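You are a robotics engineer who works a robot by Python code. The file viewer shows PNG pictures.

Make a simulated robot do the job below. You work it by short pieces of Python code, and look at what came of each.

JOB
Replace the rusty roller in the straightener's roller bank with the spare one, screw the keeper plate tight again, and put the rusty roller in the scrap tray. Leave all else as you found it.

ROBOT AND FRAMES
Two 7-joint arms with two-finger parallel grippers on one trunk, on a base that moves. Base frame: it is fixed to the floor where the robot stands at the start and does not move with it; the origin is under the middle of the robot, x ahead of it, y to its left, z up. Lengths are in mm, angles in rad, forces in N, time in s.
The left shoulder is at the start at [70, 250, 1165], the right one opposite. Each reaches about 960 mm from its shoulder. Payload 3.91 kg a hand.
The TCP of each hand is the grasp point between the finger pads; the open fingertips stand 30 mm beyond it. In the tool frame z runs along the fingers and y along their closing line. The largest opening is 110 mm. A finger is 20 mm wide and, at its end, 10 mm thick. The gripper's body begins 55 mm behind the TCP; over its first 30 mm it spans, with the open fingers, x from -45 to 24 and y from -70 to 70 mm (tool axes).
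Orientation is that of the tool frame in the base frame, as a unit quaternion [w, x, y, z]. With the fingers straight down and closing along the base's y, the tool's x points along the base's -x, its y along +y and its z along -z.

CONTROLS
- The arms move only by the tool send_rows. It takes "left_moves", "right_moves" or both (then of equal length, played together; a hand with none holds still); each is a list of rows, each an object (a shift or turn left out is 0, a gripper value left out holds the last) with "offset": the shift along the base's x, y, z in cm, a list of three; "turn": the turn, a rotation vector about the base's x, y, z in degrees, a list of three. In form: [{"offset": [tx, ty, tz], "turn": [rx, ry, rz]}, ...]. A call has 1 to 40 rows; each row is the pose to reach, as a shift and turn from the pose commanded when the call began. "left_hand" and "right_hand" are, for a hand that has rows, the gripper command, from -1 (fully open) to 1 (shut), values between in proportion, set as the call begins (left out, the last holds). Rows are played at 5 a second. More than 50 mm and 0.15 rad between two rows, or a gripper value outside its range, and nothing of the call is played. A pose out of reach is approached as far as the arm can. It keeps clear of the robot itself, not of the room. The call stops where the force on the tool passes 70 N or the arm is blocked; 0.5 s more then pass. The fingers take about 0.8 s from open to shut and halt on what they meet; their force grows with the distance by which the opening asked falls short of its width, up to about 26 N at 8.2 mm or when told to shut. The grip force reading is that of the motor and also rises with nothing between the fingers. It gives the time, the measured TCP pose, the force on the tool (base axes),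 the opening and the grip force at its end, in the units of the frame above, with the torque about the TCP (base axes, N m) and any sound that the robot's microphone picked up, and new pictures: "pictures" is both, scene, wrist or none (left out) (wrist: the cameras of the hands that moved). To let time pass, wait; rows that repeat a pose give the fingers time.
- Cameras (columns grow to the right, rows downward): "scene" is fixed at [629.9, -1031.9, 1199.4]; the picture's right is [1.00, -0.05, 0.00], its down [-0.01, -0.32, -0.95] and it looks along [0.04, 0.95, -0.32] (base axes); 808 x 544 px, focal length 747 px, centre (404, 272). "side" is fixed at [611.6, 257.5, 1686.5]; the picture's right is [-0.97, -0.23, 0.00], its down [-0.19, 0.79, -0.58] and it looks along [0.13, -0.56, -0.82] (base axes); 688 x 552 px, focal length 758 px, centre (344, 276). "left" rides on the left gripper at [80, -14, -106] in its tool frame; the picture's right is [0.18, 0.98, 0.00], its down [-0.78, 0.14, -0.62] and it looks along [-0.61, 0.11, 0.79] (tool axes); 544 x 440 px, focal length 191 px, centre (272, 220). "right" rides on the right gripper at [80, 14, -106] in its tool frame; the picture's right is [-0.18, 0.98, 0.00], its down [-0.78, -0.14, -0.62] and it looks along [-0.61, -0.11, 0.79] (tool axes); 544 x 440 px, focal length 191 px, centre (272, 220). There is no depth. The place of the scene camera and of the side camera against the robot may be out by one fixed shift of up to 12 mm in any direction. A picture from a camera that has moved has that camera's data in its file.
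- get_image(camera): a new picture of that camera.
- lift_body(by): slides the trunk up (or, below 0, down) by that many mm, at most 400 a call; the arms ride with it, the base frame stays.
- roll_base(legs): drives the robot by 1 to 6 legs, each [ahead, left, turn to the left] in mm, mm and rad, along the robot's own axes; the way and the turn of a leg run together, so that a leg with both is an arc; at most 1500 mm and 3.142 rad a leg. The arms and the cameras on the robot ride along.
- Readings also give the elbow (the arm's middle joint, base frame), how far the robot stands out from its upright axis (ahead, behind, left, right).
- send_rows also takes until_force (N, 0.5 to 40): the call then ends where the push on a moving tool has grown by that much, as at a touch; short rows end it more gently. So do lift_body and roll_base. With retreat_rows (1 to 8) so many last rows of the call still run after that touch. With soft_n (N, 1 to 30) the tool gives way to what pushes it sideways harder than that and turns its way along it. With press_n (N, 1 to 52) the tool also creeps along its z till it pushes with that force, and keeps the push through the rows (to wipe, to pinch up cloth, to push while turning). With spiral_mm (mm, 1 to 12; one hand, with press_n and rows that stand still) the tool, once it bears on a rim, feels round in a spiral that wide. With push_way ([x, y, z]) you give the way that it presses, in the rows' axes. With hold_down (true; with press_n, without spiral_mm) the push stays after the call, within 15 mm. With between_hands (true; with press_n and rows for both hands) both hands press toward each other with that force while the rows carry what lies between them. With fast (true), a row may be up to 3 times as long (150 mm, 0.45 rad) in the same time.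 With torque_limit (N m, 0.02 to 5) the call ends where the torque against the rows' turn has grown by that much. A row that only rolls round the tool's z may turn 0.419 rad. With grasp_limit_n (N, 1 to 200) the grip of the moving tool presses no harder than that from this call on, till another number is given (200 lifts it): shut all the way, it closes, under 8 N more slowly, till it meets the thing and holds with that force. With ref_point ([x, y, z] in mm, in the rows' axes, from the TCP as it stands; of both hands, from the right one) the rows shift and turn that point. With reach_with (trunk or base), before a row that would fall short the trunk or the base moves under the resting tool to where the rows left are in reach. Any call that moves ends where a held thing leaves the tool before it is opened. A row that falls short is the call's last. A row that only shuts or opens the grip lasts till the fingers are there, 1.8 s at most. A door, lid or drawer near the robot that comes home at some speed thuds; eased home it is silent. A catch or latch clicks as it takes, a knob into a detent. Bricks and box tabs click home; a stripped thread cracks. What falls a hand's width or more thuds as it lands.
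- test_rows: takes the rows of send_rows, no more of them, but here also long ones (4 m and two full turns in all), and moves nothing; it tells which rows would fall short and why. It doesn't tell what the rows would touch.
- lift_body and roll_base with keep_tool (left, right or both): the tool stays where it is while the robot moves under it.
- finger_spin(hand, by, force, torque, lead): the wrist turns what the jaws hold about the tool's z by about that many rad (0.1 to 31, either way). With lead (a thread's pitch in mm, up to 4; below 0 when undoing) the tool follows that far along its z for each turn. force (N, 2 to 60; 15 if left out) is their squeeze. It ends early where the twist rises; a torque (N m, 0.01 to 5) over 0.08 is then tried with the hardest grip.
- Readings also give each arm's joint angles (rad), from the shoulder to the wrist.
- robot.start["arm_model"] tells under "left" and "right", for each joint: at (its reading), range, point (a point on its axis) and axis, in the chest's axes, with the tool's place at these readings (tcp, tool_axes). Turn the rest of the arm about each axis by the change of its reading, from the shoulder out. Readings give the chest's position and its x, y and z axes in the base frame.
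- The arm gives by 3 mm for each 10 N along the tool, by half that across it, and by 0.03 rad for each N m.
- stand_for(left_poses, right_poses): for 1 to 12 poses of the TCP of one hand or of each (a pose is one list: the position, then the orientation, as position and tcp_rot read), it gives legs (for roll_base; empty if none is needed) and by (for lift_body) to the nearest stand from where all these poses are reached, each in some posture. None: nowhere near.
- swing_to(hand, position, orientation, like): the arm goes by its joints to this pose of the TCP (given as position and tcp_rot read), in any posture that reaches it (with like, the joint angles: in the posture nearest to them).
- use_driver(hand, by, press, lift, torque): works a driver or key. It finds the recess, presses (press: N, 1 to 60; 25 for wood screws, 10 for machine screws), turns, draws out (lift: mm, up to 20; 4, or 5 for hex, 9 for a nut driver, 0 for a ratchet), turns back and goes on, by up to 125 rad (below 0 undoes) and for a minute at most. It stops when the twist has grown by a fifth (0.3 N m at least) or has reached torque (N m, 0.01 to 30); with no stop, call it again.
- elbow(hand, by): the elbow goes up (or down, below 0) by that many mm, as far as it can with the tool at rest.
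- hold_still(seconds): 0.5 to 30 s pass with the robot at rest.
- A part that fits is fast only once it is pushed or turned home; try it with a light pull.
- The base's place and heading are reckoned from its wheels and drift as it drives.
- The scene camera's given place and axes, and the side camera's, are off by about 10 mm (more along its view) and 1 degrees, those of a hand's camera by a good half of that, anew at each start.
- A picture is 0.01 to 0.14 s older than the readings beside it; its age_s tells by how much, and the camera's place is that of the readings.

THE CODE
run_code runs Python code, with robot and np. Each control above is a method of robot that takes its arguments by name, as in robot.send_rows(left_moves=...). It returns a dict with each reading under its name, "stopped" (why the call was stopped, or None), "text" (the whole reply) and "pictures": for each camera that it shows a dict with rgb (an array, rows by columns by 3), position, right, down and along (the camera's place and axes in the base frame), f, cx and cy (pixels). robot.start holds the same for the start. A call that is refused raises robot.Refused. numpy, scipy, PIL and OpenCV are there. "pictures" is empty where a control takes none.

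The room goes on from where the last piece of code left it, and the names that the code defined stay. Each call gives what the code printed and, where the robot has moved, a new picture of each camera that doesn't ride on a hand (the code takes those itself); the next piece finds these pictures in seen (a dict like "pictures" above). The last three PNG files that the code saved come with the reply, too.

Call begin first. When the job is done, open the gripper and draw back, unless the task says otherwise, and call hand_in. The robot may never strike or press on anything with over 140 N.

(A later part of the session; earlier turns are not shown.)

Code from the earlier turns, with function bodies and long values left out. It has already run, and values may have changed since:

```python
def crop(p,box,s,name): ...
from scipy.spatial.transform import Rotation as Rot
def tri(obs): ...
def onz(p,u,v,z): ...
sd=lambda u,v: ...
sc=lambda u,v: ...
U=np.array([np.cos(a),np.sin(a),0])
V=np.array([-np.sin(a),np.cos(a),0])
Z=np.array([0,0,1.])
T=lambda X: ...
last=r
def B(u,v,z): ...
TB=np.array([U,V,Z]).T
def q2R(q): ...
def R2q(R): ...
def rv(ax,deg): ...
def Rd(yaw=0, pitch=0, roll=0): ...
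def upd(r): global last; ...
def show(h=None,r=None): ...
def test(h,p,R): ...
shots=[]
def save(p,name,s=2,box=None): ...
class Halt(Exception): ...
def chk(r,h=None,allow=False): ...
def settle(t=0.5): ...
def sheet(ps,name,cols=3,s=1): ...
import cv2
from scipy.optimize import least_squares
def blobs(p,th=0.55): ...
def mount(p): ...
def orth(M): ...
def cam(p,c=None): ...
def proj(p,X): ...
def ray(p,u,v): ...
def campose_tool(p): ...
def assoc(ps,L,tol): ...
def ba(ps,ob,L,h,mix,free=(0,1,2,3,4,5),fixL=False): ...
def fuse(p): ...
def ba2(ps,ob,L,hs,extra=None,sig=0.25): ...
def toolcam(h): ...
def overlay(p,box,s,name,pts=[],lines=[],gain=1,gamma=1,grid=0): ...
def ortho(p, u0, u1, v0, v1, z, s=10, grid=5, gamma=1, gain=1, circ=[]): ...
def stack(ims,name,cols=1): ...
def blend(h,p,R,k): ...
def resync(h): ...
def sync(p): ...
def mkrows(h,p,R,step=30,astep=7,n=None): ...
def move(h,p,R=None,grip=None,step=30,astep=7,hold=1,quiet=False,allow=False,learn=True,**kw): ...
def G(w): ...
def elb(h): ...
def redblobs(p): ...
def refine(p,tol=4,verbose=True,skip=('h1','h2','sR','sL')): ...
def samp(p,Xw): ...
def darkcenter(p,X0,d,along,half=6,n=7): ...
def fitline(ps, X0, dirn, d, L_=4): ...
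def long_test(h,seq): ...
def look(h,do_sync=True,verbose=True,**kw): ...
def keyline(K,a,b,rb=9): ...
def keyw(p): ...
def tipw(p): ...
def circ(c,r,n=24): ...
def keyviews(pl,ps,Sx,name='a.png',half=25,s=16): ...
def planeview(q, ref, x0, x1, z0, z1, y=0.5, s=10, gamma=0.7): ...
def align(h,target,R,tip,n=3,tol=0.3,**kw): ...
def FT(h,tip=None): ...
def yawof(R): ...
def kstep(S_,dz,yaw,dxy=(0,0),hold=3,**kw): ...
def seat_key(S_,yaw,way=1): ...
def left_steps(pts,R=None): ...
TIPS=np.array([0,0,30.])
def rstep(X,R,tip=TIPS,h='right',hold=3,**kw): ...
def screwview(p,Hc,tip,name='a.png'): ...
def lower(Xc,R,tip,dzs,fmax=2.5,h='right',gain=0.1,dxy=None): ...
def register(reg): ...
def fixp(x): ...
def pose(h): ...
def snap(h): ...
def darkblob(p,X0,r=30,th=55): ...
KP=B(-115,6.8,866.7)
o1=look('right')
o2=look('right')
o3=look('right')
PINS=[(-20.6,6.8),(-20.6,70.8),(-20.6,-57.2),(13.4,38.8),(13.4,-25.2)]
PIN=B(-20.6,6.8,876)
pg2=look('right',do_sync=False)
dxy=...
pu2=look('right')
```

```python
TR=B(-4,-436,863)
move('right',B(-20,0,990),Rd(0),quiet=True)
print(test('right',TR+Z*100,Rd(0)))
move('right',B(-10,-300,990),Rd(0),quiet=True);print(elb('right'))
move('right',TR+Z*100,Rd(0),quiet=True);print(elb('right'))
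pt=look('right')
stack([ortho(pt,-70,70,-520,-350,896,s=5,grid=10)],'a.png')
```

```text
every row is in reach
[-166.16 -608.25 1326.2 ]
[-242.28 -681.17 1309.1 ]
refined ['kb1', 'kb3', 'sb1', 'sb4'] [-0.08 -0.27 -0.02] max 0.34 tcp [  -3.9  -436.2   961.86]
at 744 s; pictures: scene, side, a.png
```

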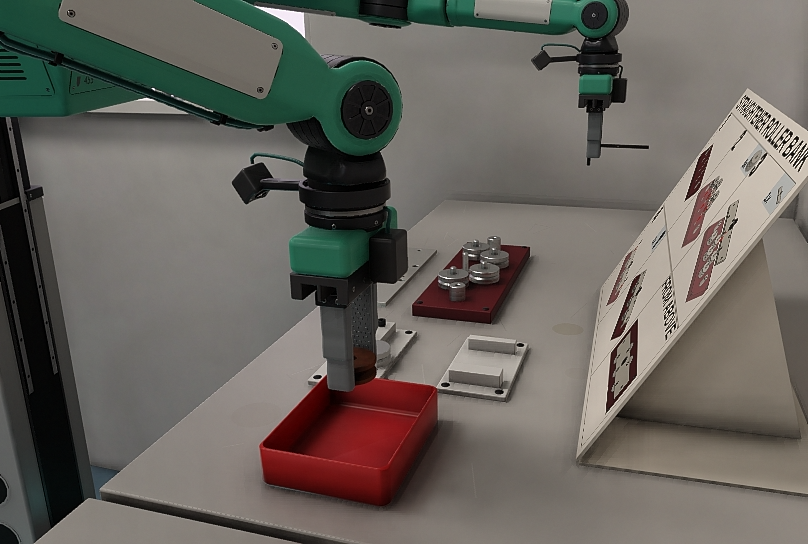

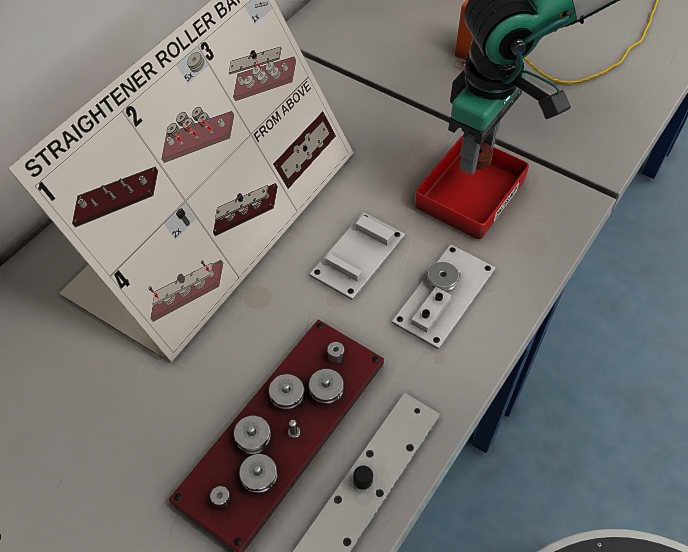

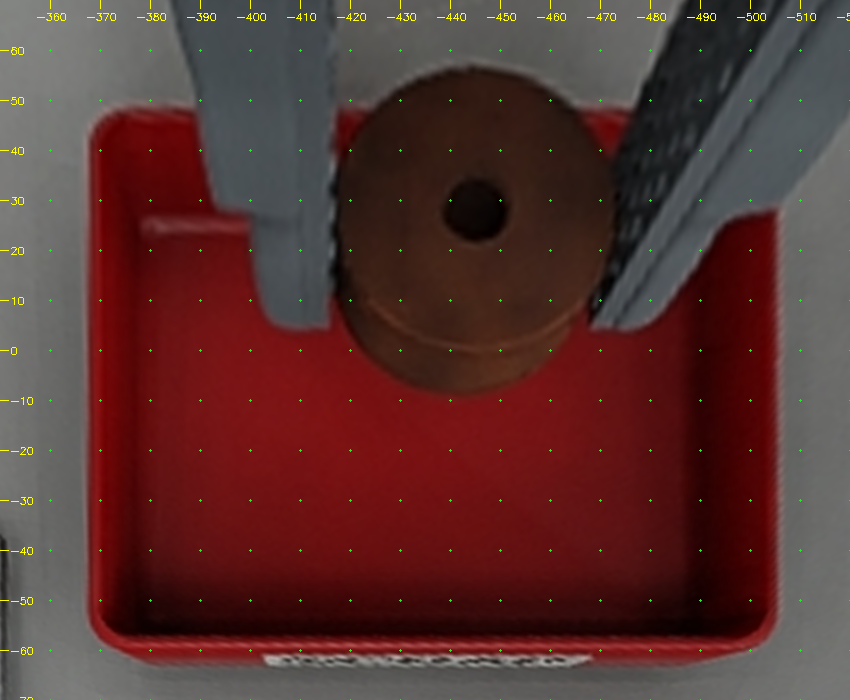

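```python
move('right',TR+Z*(30+12),Rd(0),quiet=True,step=15,until_force=4)
dz,F,dxy=lower(TR,Rd(0),TIPS,(8,6,4,2.5,1,-0.5,-2,-3.5),fmax=0.3,gain=0)
move('right',None,grip=G(56),hold=4,learn=False,quiet=True)
move('right',TR+Z*110,Rd(0),quiet=True,step=15)
move('right',B(20,-290,960),Rd(0),quiet=True)
q1=look('right')
move('right',B(-50,-290,960),Rd(-90),quiet=True)
q2=look('right')
stack([ortho(q,-85,-15,-315,-235,881.7,s=10,circ=[(-51,-278,20),(-51,-278,4.2)]) for q in (q1,q2)],'a.png',2)
```

```text
to [  -4. -436.  871.] F [ 0.05  0.18 -1.17] M [-0.02  0.04  0.02] at [  -2.19 -436.36  871.3 ] w 39.1 []
to [  -4. -436.  869.] F [ 0.2   0.17 -1.27] M [-0.01  0.01  0.03] at [  -2.13 -437.09  870.4 ] w 39.1 []
to [  -4. -436.  867.] F [-0.08 -0.07 -1.29] M [ 0.03  0.02 -0.01] at [  -4.05 -436.01  868.9 ] w 39.1 []
to [  -4.  -436.   865.5] F [-0.2   0.08 -1.49] M [-0.01  0.01 -0.02] at [  -3.49 -435.79  865.7 ] w 39.1 []
to [  -4. -436.  864.] F [-0.15 -0.29 -1.09] M [0.02 0.01 0.02] at [  -3.06 -435.52  865.5 ] w 39.1 []
to [  -4.  -436.   862.5] F [-1.04 -0.51  2.56] M [-0.1  -0.01 -0.04] at [  -2.35 -436.02  863.6 ] w 39.1 []
refined ['kb1', 'kb2', 'kb3', 'sb1', 'sb3', 'sb4', 'r1', 'r2'] [ 0.08 -0.42 -0.16] max 0.17 tcp [  20.33 -289.31  959.76]
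refined ['kb1', 'kb3', 'sb1', 'sb2', 'sb3', 'sb4'] [ 0.25  0.2  -0.47] max 0.14 tcp [ -50.44 -290.16  960.08]
at 762 s; pictures: scene, side, a.png
```

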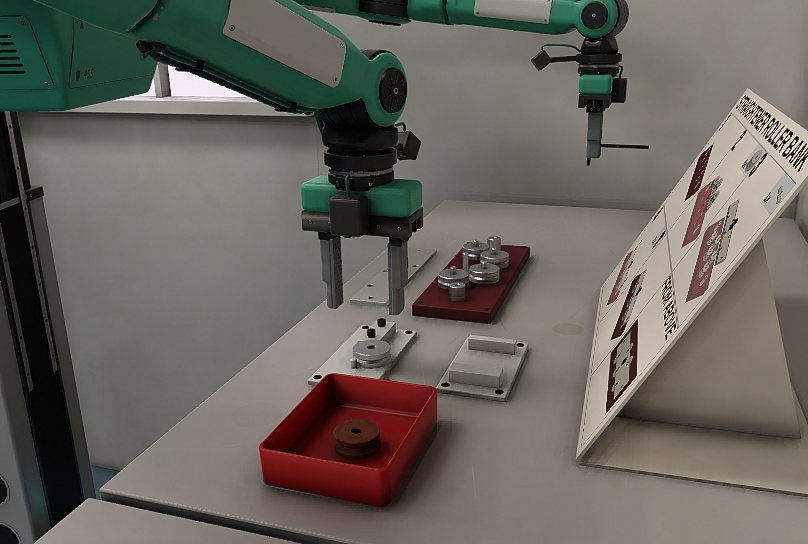

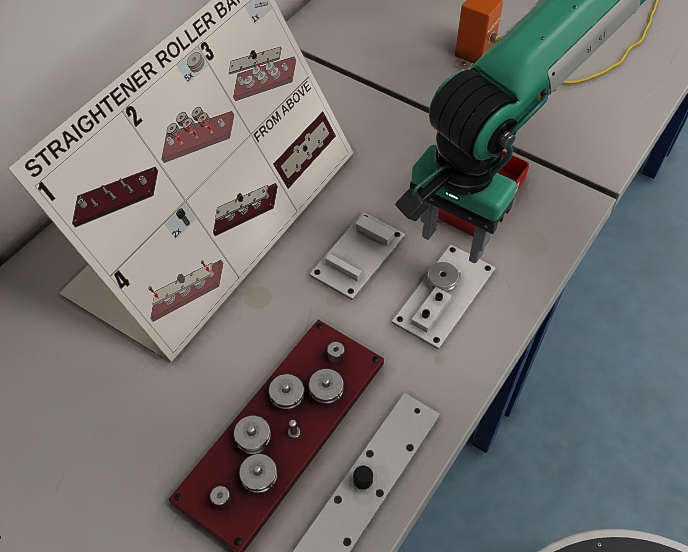

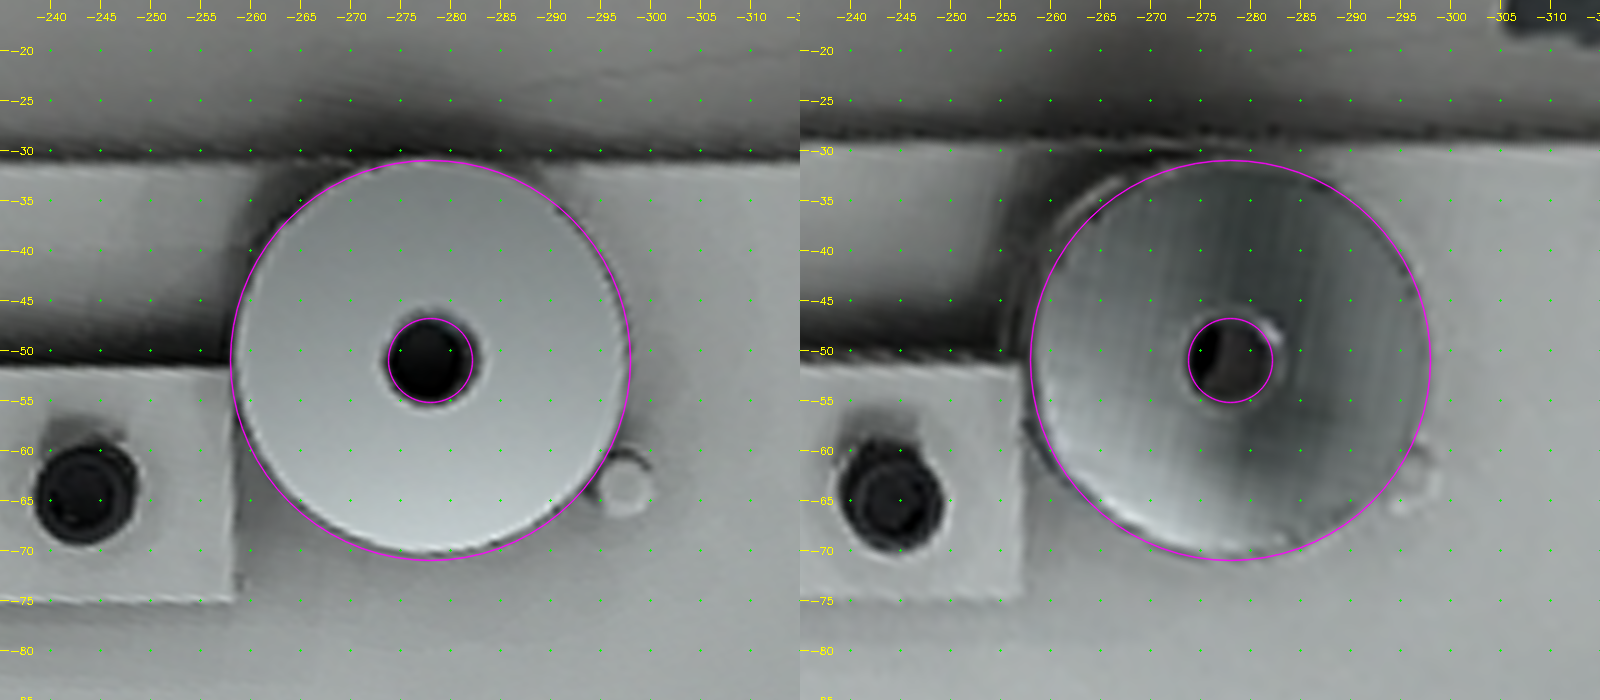

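```python
SP=B(-51,-278,865.7)
pr=align('right',SP+Z*24,Rd(-90),TIPS,n=2)
pr=align('right',SP+Z*2.5,Rd(-90),TIPS,n=2,until_force=5)
move('right',None,grip=1,hold=6,learn=False)
pg3=look('right',do_sync=False)
for dz in (5,10,20,45):
    F,M=rstep(SP+Z*dz,Rd(-90),hold=2)
    if F[2]<-8:raise Halt('stuck')
pu3=look('right')
rolT=pg3['tR'].T@(SP+Z*16-pg3['tp']);print(rolT)
def toolortho(p,z,half=28,s=14,circs=[]):
    c=toolcam(p['h']);t=(np.arange(2*half*s)+.5)/s-half
    Xt=np.stack(np.broadcast_arrays(-t[:,None],t[None,:],z),-1)
    m=proj(c,Xt).astype(np.float32)-.5;a=cv2.remap(p['rgb'],m[...,0],m[...,1],cv2.INTER_CUBIC)
    for x,y,r_ in circs:cv2.circle(a,(int((y+half)*s*16),int((half-x)*s*16)),int(r_*s*16),(255,0,255),1,cv2.LINE_AA,4)
    return a
stack([toolortho(q,rolT[2],circs=[(rolT[0],rolT[1],20),(rolT[0],rolT[1],4.5)]) for q in (pg3,pu3)],'a.png',2)
```

```text
align [ 0.09 -0.17  0.77] rot [ 0.24  0.04 -0.17] 7
 align [-0.84 -0.51  0.08] rot [-0.25 -0.08 -0.19] 5
 align [0.35 0.79 0.23] rot [0.3  0.2  0.32] 5
right T [ -51.42 -278.74  898.6 ] z [ 0.  0. -1.] x [-0.  1.  0.] F [ 0.88 -2.02  0.4 ] M [-0.04 -0.05  0.  ] w 39.2 g 26.6 q [ 1.4   0.86 -1.97  1.88 -1.87  1.11 -0.26]
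["right joints allow a turn about the tool's z of: [3.316, -2.793]", 'stops so far: 1']
refined ['kb1', 'sb2', 'sb3', 'sb4'] [ 0.63 -0.12 -0.36] max 0.1 tcp [ -50.68 -277.6   898.57]
to [ -51.  -278.   870.7] F [-0.48 -0.44 -0.97] M [ 0.   -0.04  0.02] at [ -50.49 -277.16  869.  ] w 39.2 []
to [ -51.  -278.   875.7] F [-0.26  0.01 -1.14] M [-0.01 -0.    0.01] at [ -50.39 -276.58  873.6 ] w 39.2 []
to [ -51.  -278.   885.7] F [-0.51 -0.41 -1.26] M [0.02 0.03 0.01] at [ -49.96 -278.38  883.6 ] w 39.2 []
to [ -51.  -278.   910.7] F [-0.31 -0.06 -0.94] M [-0.01 -0.03  0.01] at [ -49.14 -277.74  909.8 ] w 39.2 []
refined ['kb1', 'kb2', 'kb3', 'sb2', 'sb3'] [-0.13 -0.55  0.04] max 0.05 tcp [ -50.07 -278.49  940.24]
[-0.45 -0.35 16.87]
at 773 s; pictures: scene, side, a.png
```

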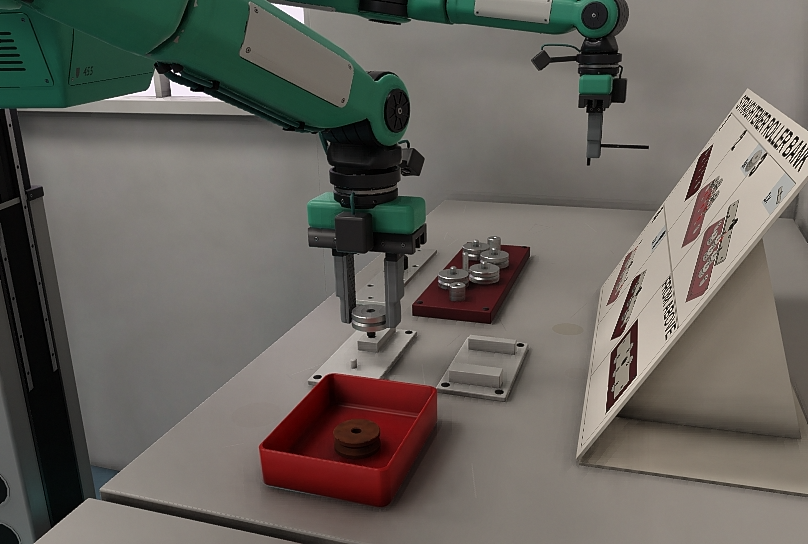

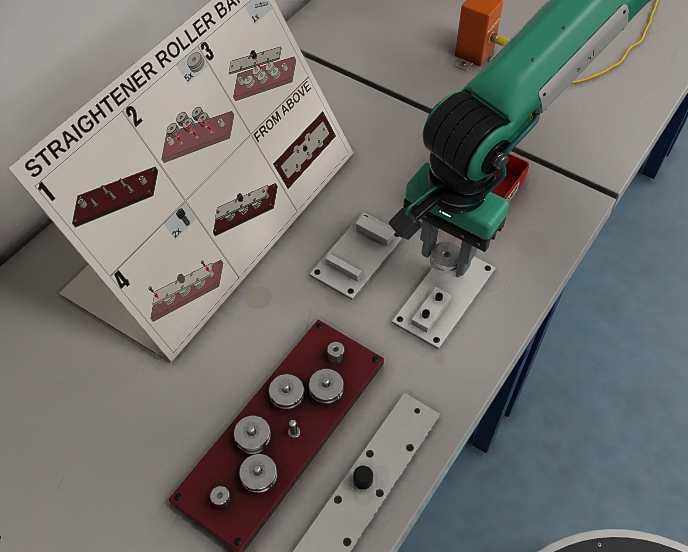

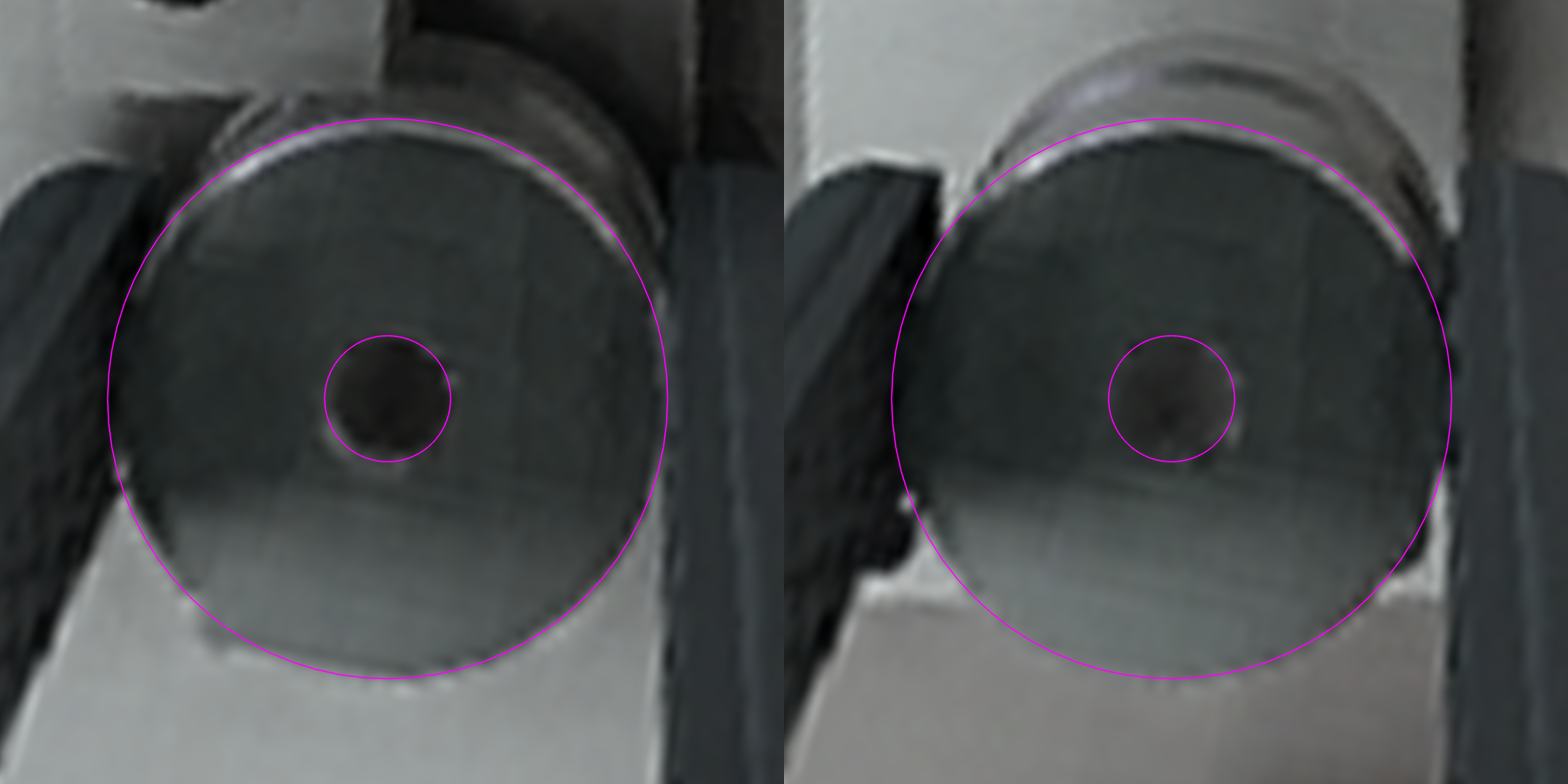

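```python
tipR=np.array([-0.5,-0.3,32.9])
move('right',B(-45,-250,985),Rd(-70),quiet=True)
move('right',B(-20,-50,990),Rd(0),quiet=True)
move('right',PIN+Z*50-Rd(0)@tipR,Rd(0),quiet=True)
pr=align('right',PIN+Z*30,Rd(0),tipR,n=4,tol=.35)
dz,F,dxy=lower(PIN,Rd(0),tipR,(28,26.5,25,23.5,22,20,17,14,11,8,5,3,1.5,0,-1.5),fmax=2.0,gain=0.1)
pr=look('right',do_sync=False);print(T(pr['tp']+pr['tR']@tipR))
overlay(pr,(180,90,360,250),5,'a.png',gamma=.8);
```

```text
align [-0.18  0.26  0.2 ] rot [0.08 0.23 0.08] 6
to [-20.6   6.8 904. ] F [ 0.07 -0.05 -1.32] M [-0.   -0.01 -0.01] at [-20.66   7.13 903.5 ] w 39.2 []
to [-20.6   6.8 902.5] F [ 0.14 -0.   -1.36] M [0.03 0.04 0.02] at [-19.46   5.99 902.2 ] w 39.2 []
to [-20.6   6.8 901. ] F [ 0.16 -0.17 -1.79] M [-0.03  0.01  0.04] at [-21.3    7.17 901.  ] w 39.2 []
to [-20.6   6.8 899.5] F [ 0.5  -0.63 -1.57] M [0.05 0.03 0.  ] at [-20.83   6.91 899.  ] w 39.2 []
to [-20.55   6.74 898.  ] F [ 0.15  0.02 -1.72] M [-0.02 -0.03 -0.  ] at [-19.6    6.07 896.2 ] w 39.2 []
to [-20.55   6.74 896.  ] F [ 0.61  0.92 -0.95] M [ 0.01  0.02 -0.  ] at [-21.71   7.94 895.6 ] w 39.2 []
to [-20.49   6.83 893.  ] F [-0.25  0.72 -1.54] M [ 0.01 -0.02 -0.01] at [-20.43   6.29 893.2 ] w 39.2 []
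to [-20.49   6.83 890.  ] F [ 1.81 -0.02 -1.47] M [0.02 0.   0.01] at [-19.75   6.64 889.6 ] w 39.2 []
to [-20.31   6.83 887.  ] F [ 0.12 -0.19 -1.35] M [ 0.03 -0.02  0.  ] at [-20.27   7.53 886.1 ] w 39.2 []
to [-20.31   6.83 884.  ] F [ 0.94 -0.37 -1.35] M [ 0.01  0.01 -0.01] at [-20.92   7.28 883.4 ] w 39.2 []
to [-20.21   6.79 881.  ] F [ 0.63 -0.27 -1.  ] M [0.03 0.01 0.01] at [-20.35   7.43 880.4 ] w 39.2 []
to [-20.21   6.79 879.  ] F [ 1.41  0.15 -1.04] M [0.03 0.02 0.02] at [-20.48   7.43 878.6 ] w 39.2 []
to [-20.07   6.81 877.5 ] F [ 1.07 -0.72  0.55] M [-0.02 -0.    0.03] at [-21.23   7.2  877.4 ] w 39.2 []
to [-19.97   6.73 876.  ] F [-0.5  -0.59  4.83] M [0.03 0.02 0.05] at [-21.16   7.13 877.3 ] w 39.2 []
refined ['r1', 'r2', 'r3', 'r4'] [ 0.44 -1.1   0.26] max 0.28 tcp [-21.44   6.94 910.44]
[-20.88   6.7  877.54]
at 793 s; pictures: scene, side, a.png
```

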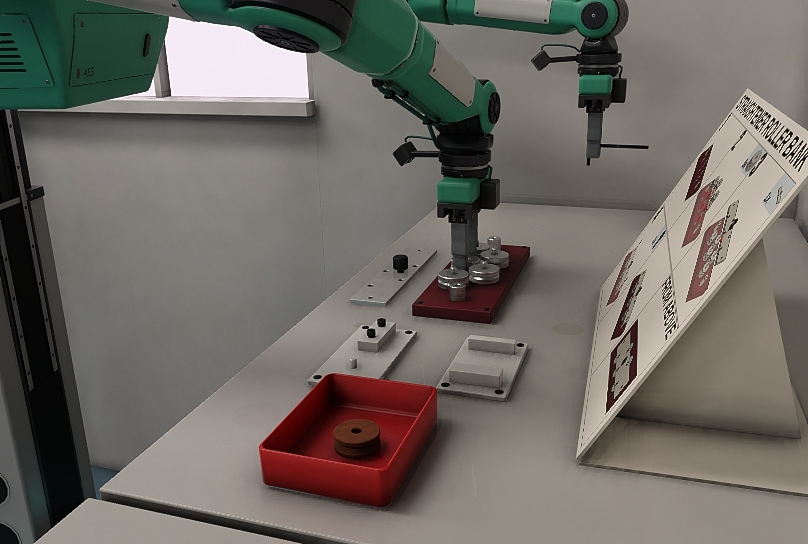

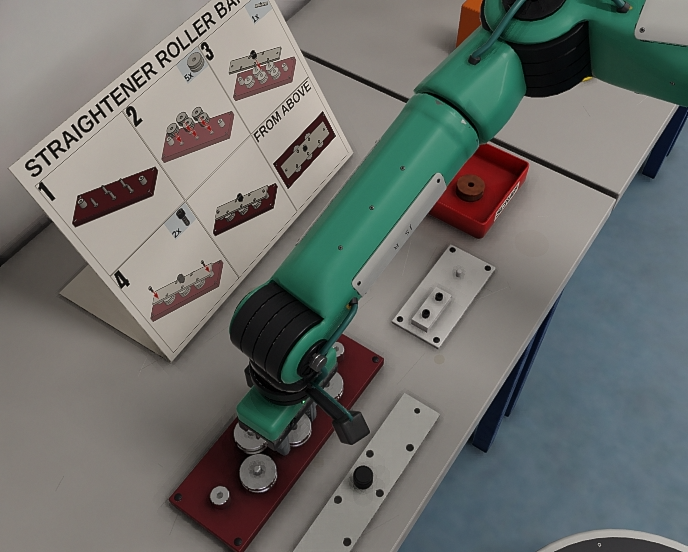

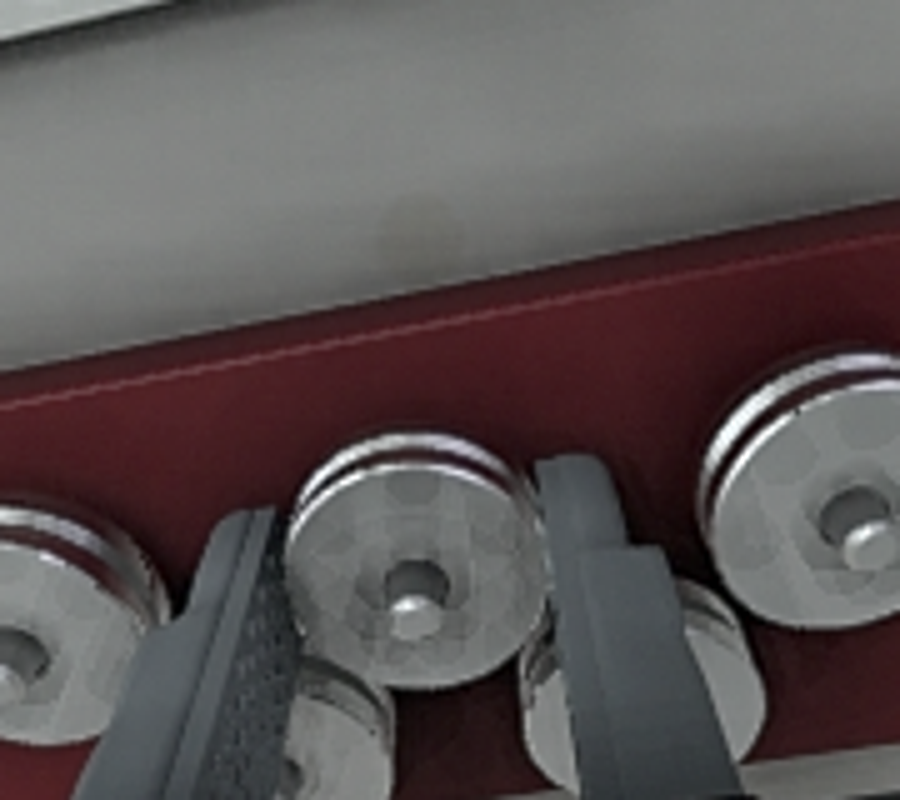

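```python
move('right',None,grip=G(51),hold=4,learn=False,quiet=True)
move('right',PIN+Z*95,Rd(0),quiet=True,step=12)
move('right',B(-50,0,955),Rd(0,25),quiet=True)
o4=look('right')
move('right',B(-75,0,955),Rd(0),quiet=True,grip=G(40))
o5=look('right')
overlay(o4,(120,40,440,220),5,'a.png',gamma=.8)
def plate_circ(u,v): return [(u-5.2+du,v+dv,r_) for du,dv,r_ in[(0,108,3.3),(0,-108,3.3),(-17,0,4.5),(-17,64,4.5),(-17,-64,4.5),(17,32,4.5),(17,-32,4.5)]]
stack([ortho(o5,-160,-80,-125,140,866.0,s=6,grid=10,circ=plate_circ(-116,8.6),gamma=1.3)],'b.png')
```

```text
refined ['r3'] [ 0.19 -0.08  0.09] max 0.01 tcp [-51.58  -0.   954.  ]
refined ['kb3', 'sb2', 'sb3', 'r1', 'r3'] [-0.75 -0.48  0.29] max 0.24 tcp [-76.12  -0.34 954.67]
at 799 s; pictures: scene, side, a.png, b.png
```

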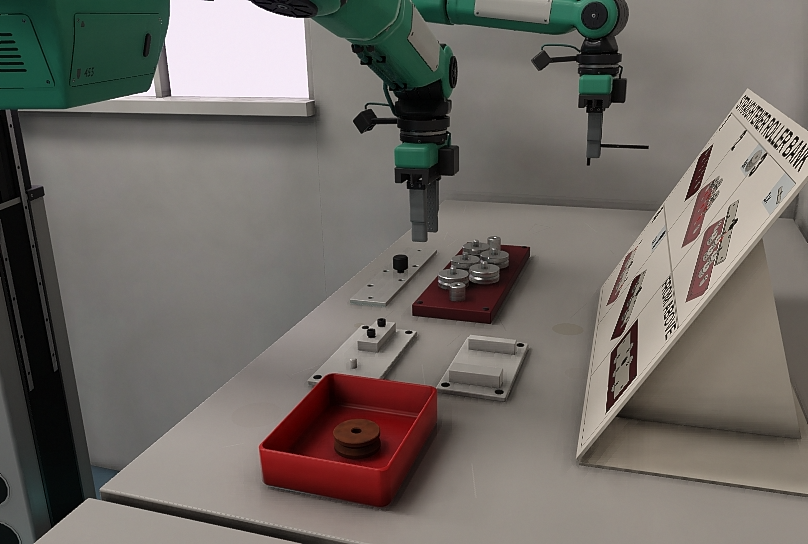

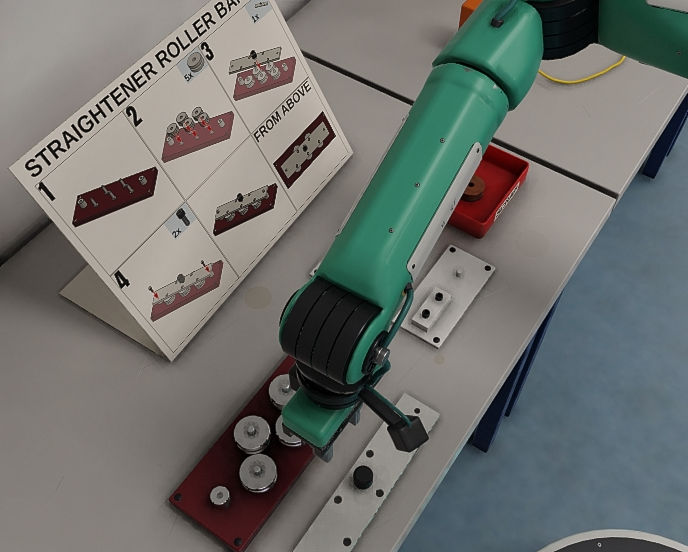

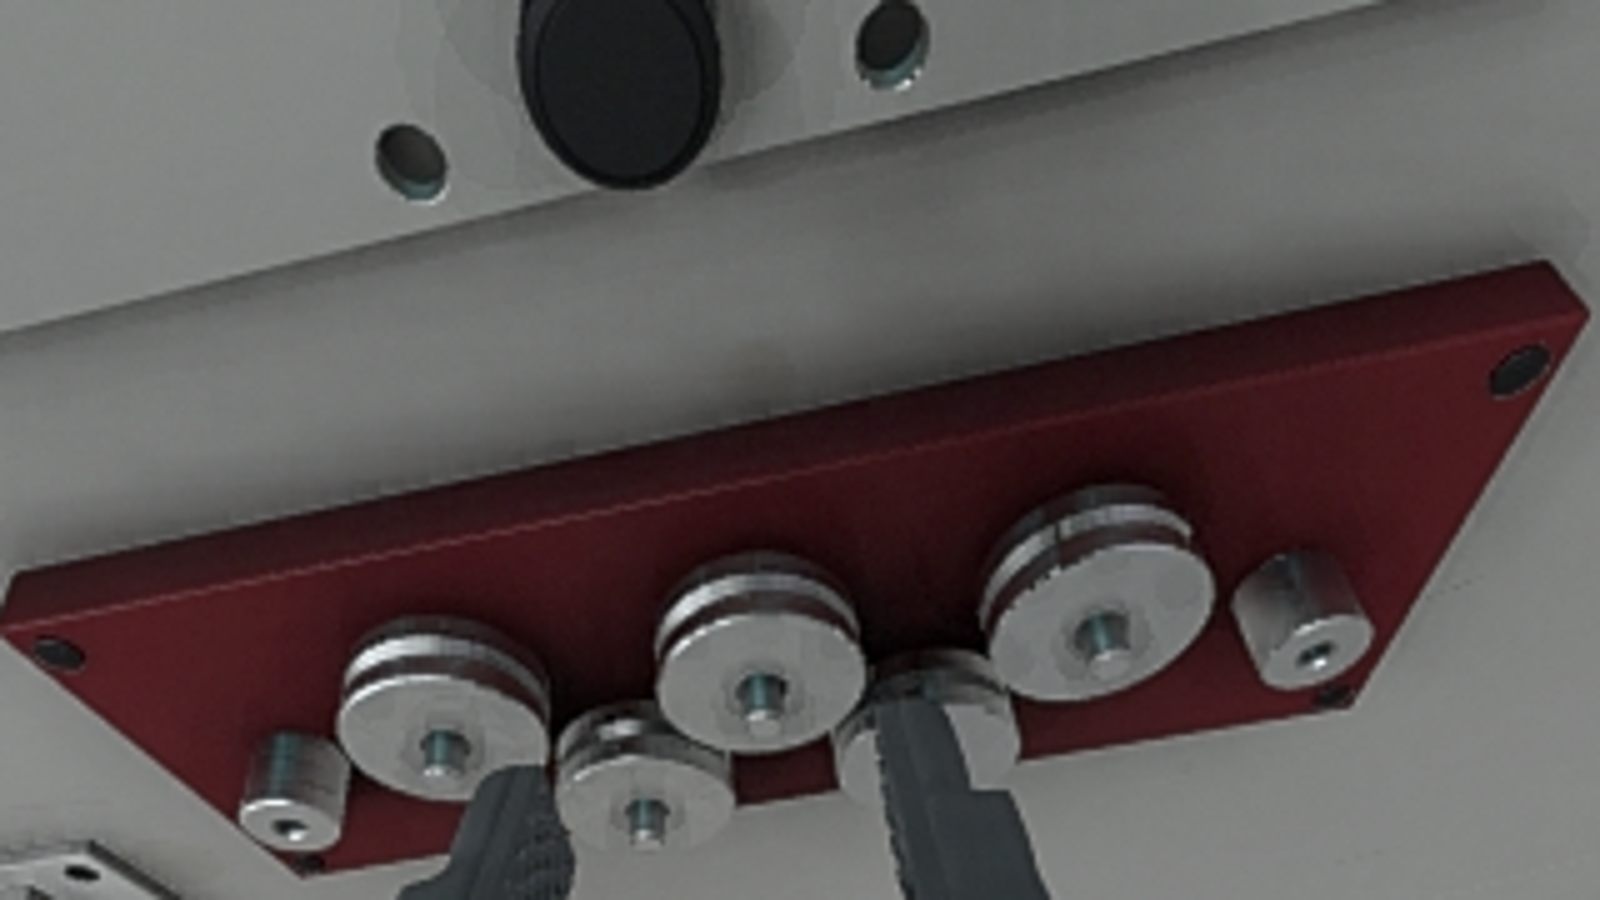

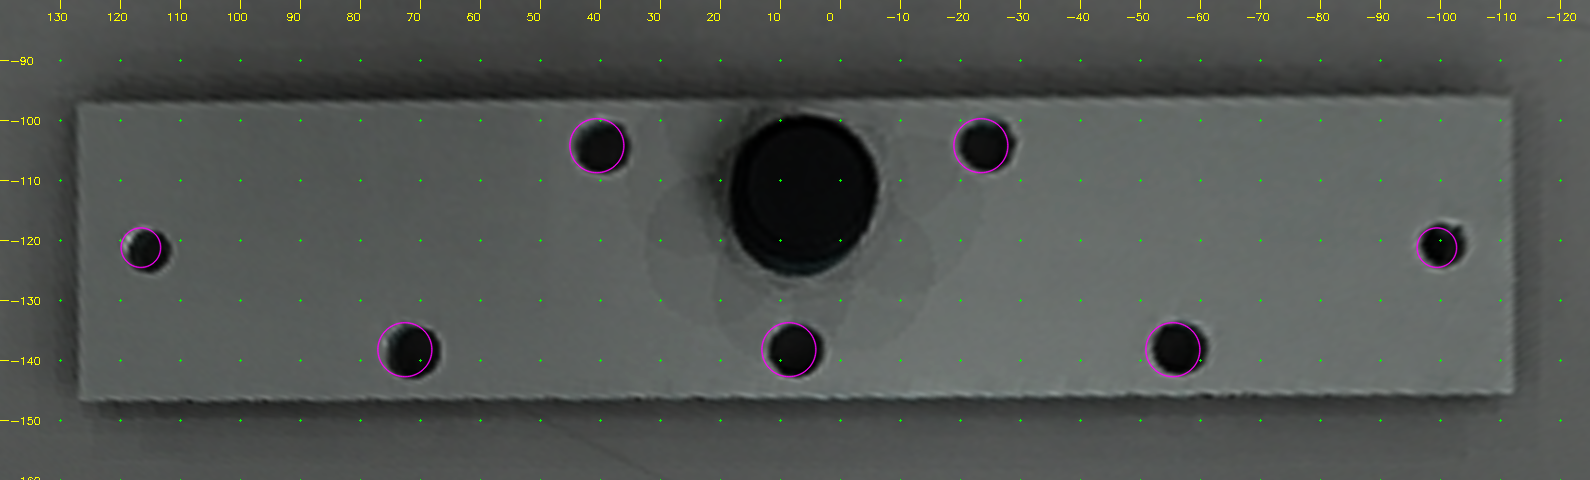

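```python
KP2=B(-116,7.6,866.0)
move('right',KP2+Z*70,Rd(0.2),quiet=True)
pr=align('right',KP2+Z*4,Rd(0.2),TIPS,n=2,until_force=5)
move('right',None,grip=1,hold=6,learn=False)
pg4=look('right',do_sync=False)
HOL=np.array([(0,108,0),(0,-108,0),(-17,0,0),(-17,64,0),(-17,-64,0),(17,32,0),(17,-32,0)],float)
def fitplate(p,c_guess,R_guess):
    # plate frame (u,v,z about the middle of its top) in tool frame
    tc=toolcam('right');bl=blobs(p,0.7);obs=[]
    for hh in HOL:
        q=proj(tc,c_guess+R_guess@hh);dd=np.linalg.norm(bl[:,:2]-q,axis=1)
        if dd.min()<4:obs.append((hh,bl[dd.argmin(),:2]))
    def f(e):
        R=R_guess@Rot.from_rotvec(e[3:]*1e-3).as_matrix()
        return np.concatenate([(proj(tc,c_guess+e[:3]+R@hh)-uv)/.3 for hh,uv in obs]+[e/[3,3,.5,4,4,20]])
    s=least_squares(f,np.zeros(6));print(len(obs),s.x,s.fun[:-6]*.3)
    return c_guess+s.x[:3],R_guess@Rot.from_rotvec(s.x[3:]*1e-3).as_matrix()
cP,RP=fitplate(pg4,pg4['tR'].T@(B(-121.2,7.6,866)-pg4['tp']),pg4['tR'].T@rv(Z,0.2)@TB)
for dz in (6,10,25,80):
    F,M=rstep(KP2+Z*dz,Rd(0.2),hold=2)
pu4=look('right')
def plateview(p):
    tc=toolcam('right');t=np.linspace(0,2*np.pi,25)
    ls=[proj(tc,cP+(hh+r_*np.stack([np.cos(t),np.sin(t),0*t],1))@RP.T) for hh,r_ in zip(HOL,[3.7,3.7]+[4.7]*5)]
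    ls.append(proj(tc,cP+np.array([(25,120,0),(-25,120,0),(-25,-120,0),(25,-120,0),(25,120,0)])@RP.T))
    return overlay(p,(95,110,445,250),5,None,lines=ls,gamma=.8)
stack([plateview(pg4),plateview(pu4)],'a.png');print(cP)
```

```text
align [ 0.12  0.49 -0.58] rot [-0.14 -0.04  0.2 ] 1
 align [ 0.1   0.53 -0.59] rot [-0.14 -0.04  0.2 ] 1
right T [-114.2     6.18  899.6 ] z [ 0. -0. -1.] x [-1. -0. -0.] F [-0.06 -0.13 -0.1 ] M [-0.03  0.01  0.03] w 0.0 g 20.2 q [ 1.41  0.17 -1.97  1.62 -1.77  1.16 -1.42]
["right joints allow a turn about the tool's z of: [5.061, -1.571]", 'stops so far: 1']
refined ['r3'] [-0.17  0.09 -0.12] max 0.02 tcp [-115.73    7.91  899.41]
0 [0. 0. 0. 0. 0. 0.] []
to [-116.     7.6  872. ] F [-0.31  0.34  0.09] M [ 0.02 -0.01  0.01] at [-114.88    8.14  872.4 ] w 0.0 []
to [-116.     7.6  876. ] F [-0.37  0.13  0.25] M [-0.02 -0.03  0.01] at [-114.84    8.59  874.6 ] w 0.0 []
to [-116.     7.6  891. ] F [-0.35 -0.15 -0.17] M [ 0.03  0.02 -0.01] at [-116.21    6.88  891.5 ] w 0.0 []
to [-116.     7.6  946. ] F [0.11 0.16 0.29] M [0.01 0.01 0.  ] at [-116.33    9.41  947.4 ] w 0.0 []
refined ['kb3', 'sb2', 'sb3', 'r1', 'r3'] [ 0.29 -0.52 -0.28] max 0.13 tcp [-115.96    8.36  976.55]
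[ 5.48 -0.17 33.41]
at 810 s; pictures: scene, side, a.png
```

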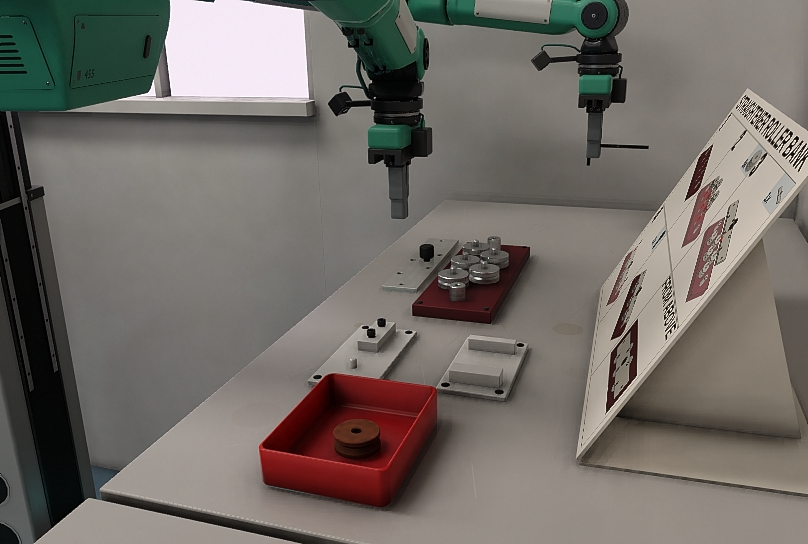

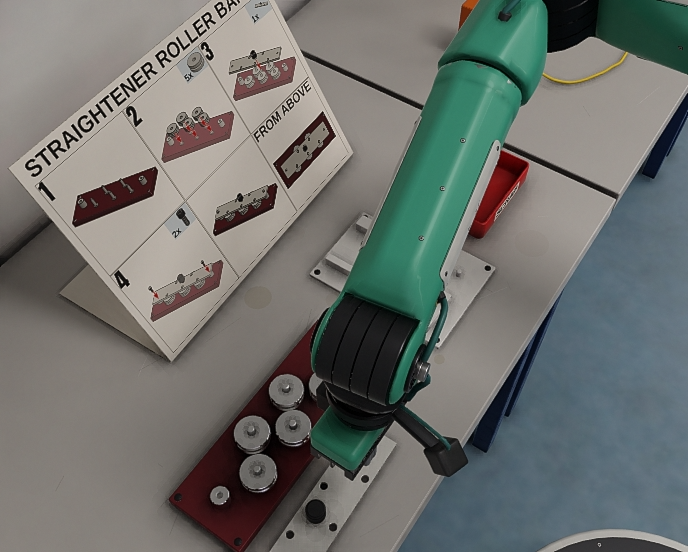

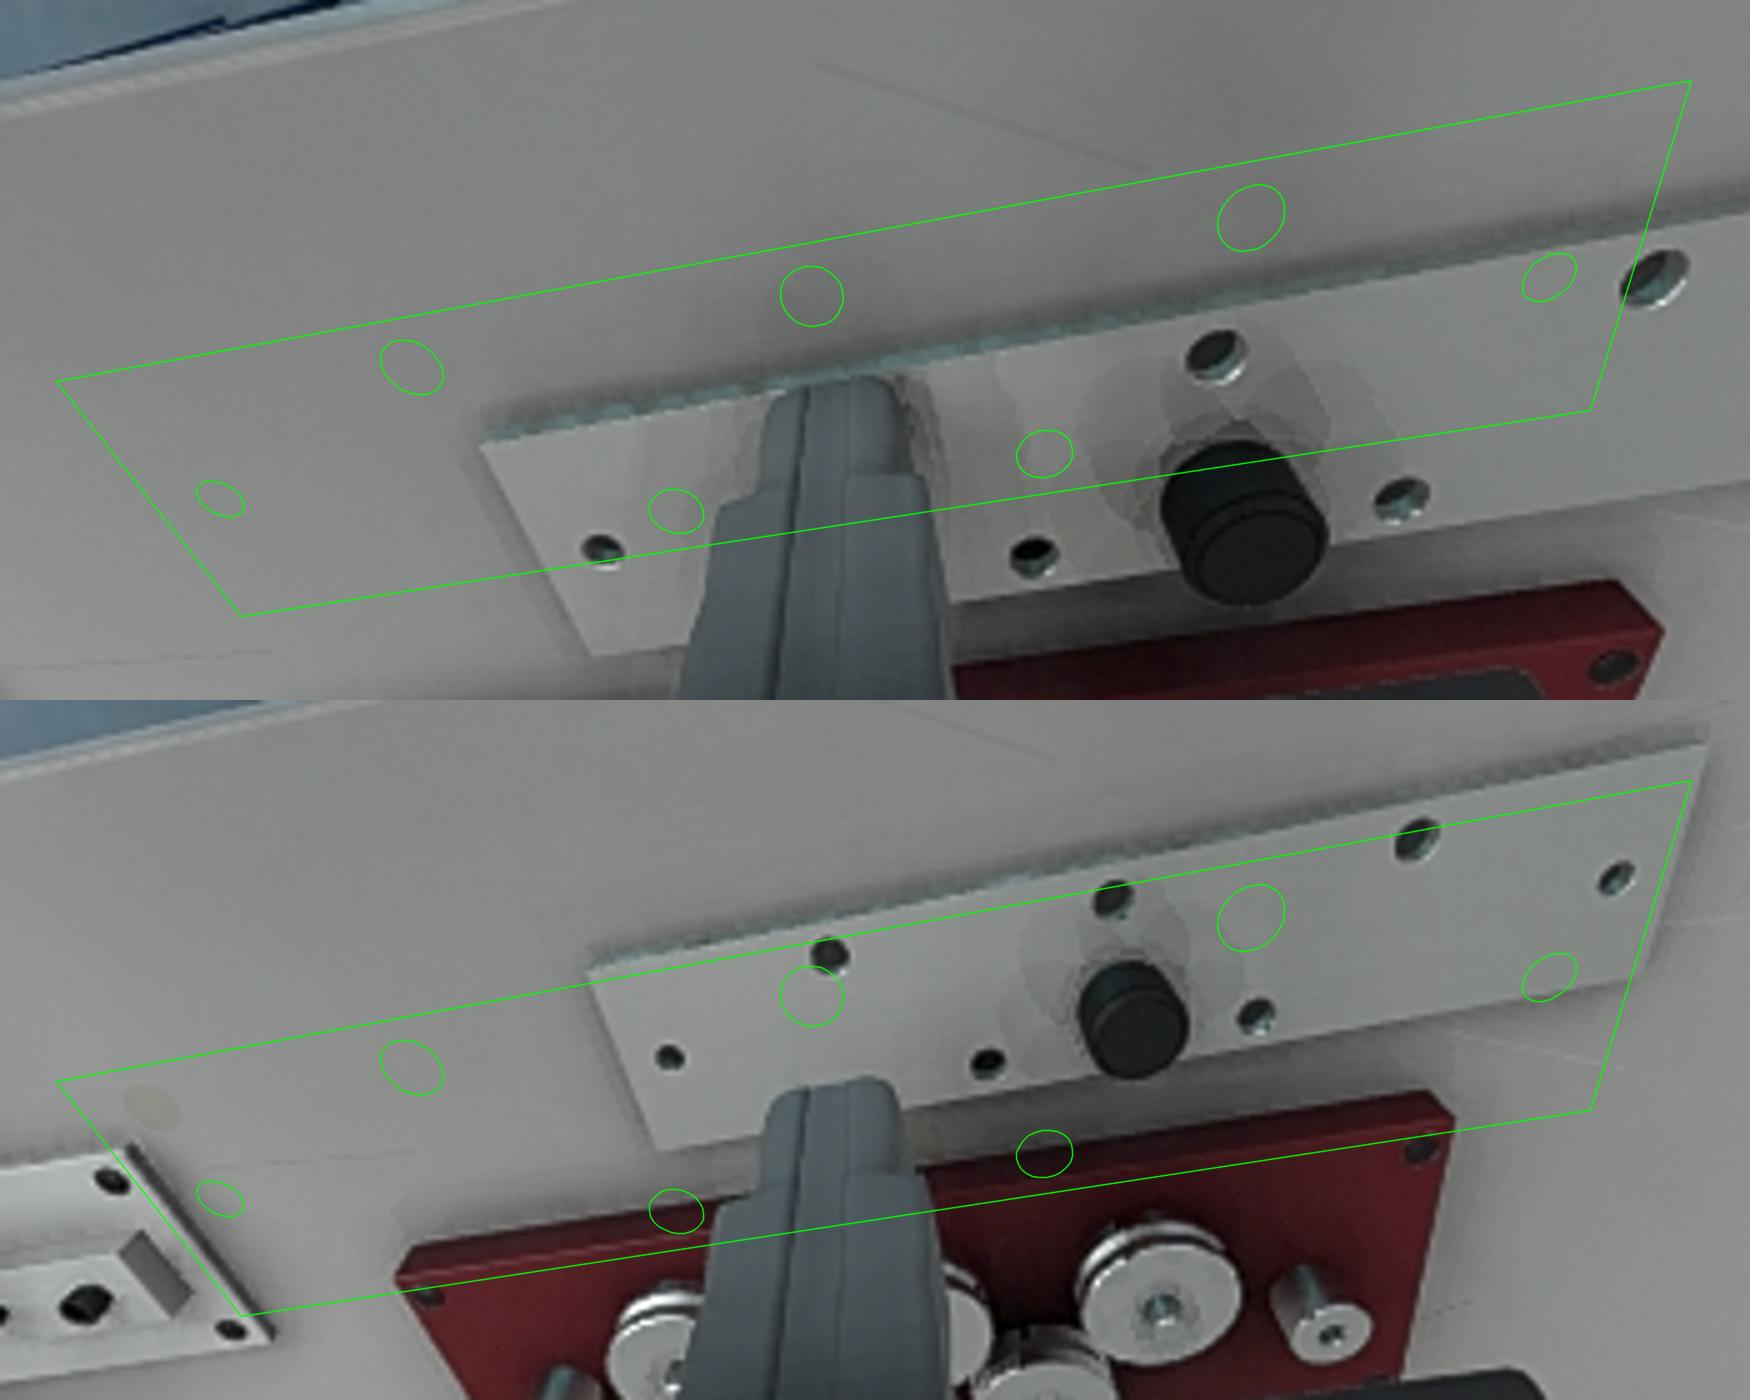

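```python
print(len(shots));
for q in shots[-5:]:print(T(q['tp']))
stack([ortho(q,-170,-60,-130,210,866.0,s=4,grid=20) for q in shots[-5:]],'a.png')
print(last['text'][-400:])
```

```text
122
[-76.12  -0.34 954.67]
[-115.9     8.16  899.42]
[-115.92    8.21  899.41]
[-115.73    7.91  899.41]
[-115.96    8.36  976.55]
t_grasp_force: 20.0
right_joint angles: [1.517, 0.202, -1.892, 1.716, -1.679, 1.251, -1.407]
right_elbow: [569.3, -370.9, 1285.2]
trunk travel left (down, up): [-752.0, 188.0]
robot x, y, heading: [164.1, 13.1, -0.162]
stands out: [842.0, 290.0, 470.0, 378.0]
chest position: [170.0, 13.1, 1313.0]
chest axes: [[0.9862, -0.1656, -0.0049], [0.1656, 0.9862, -0.0008], [0.005, 0.0, 1.0]]
stops so far: 1
at 810 s; pictures: none, as the robot has not moved
```

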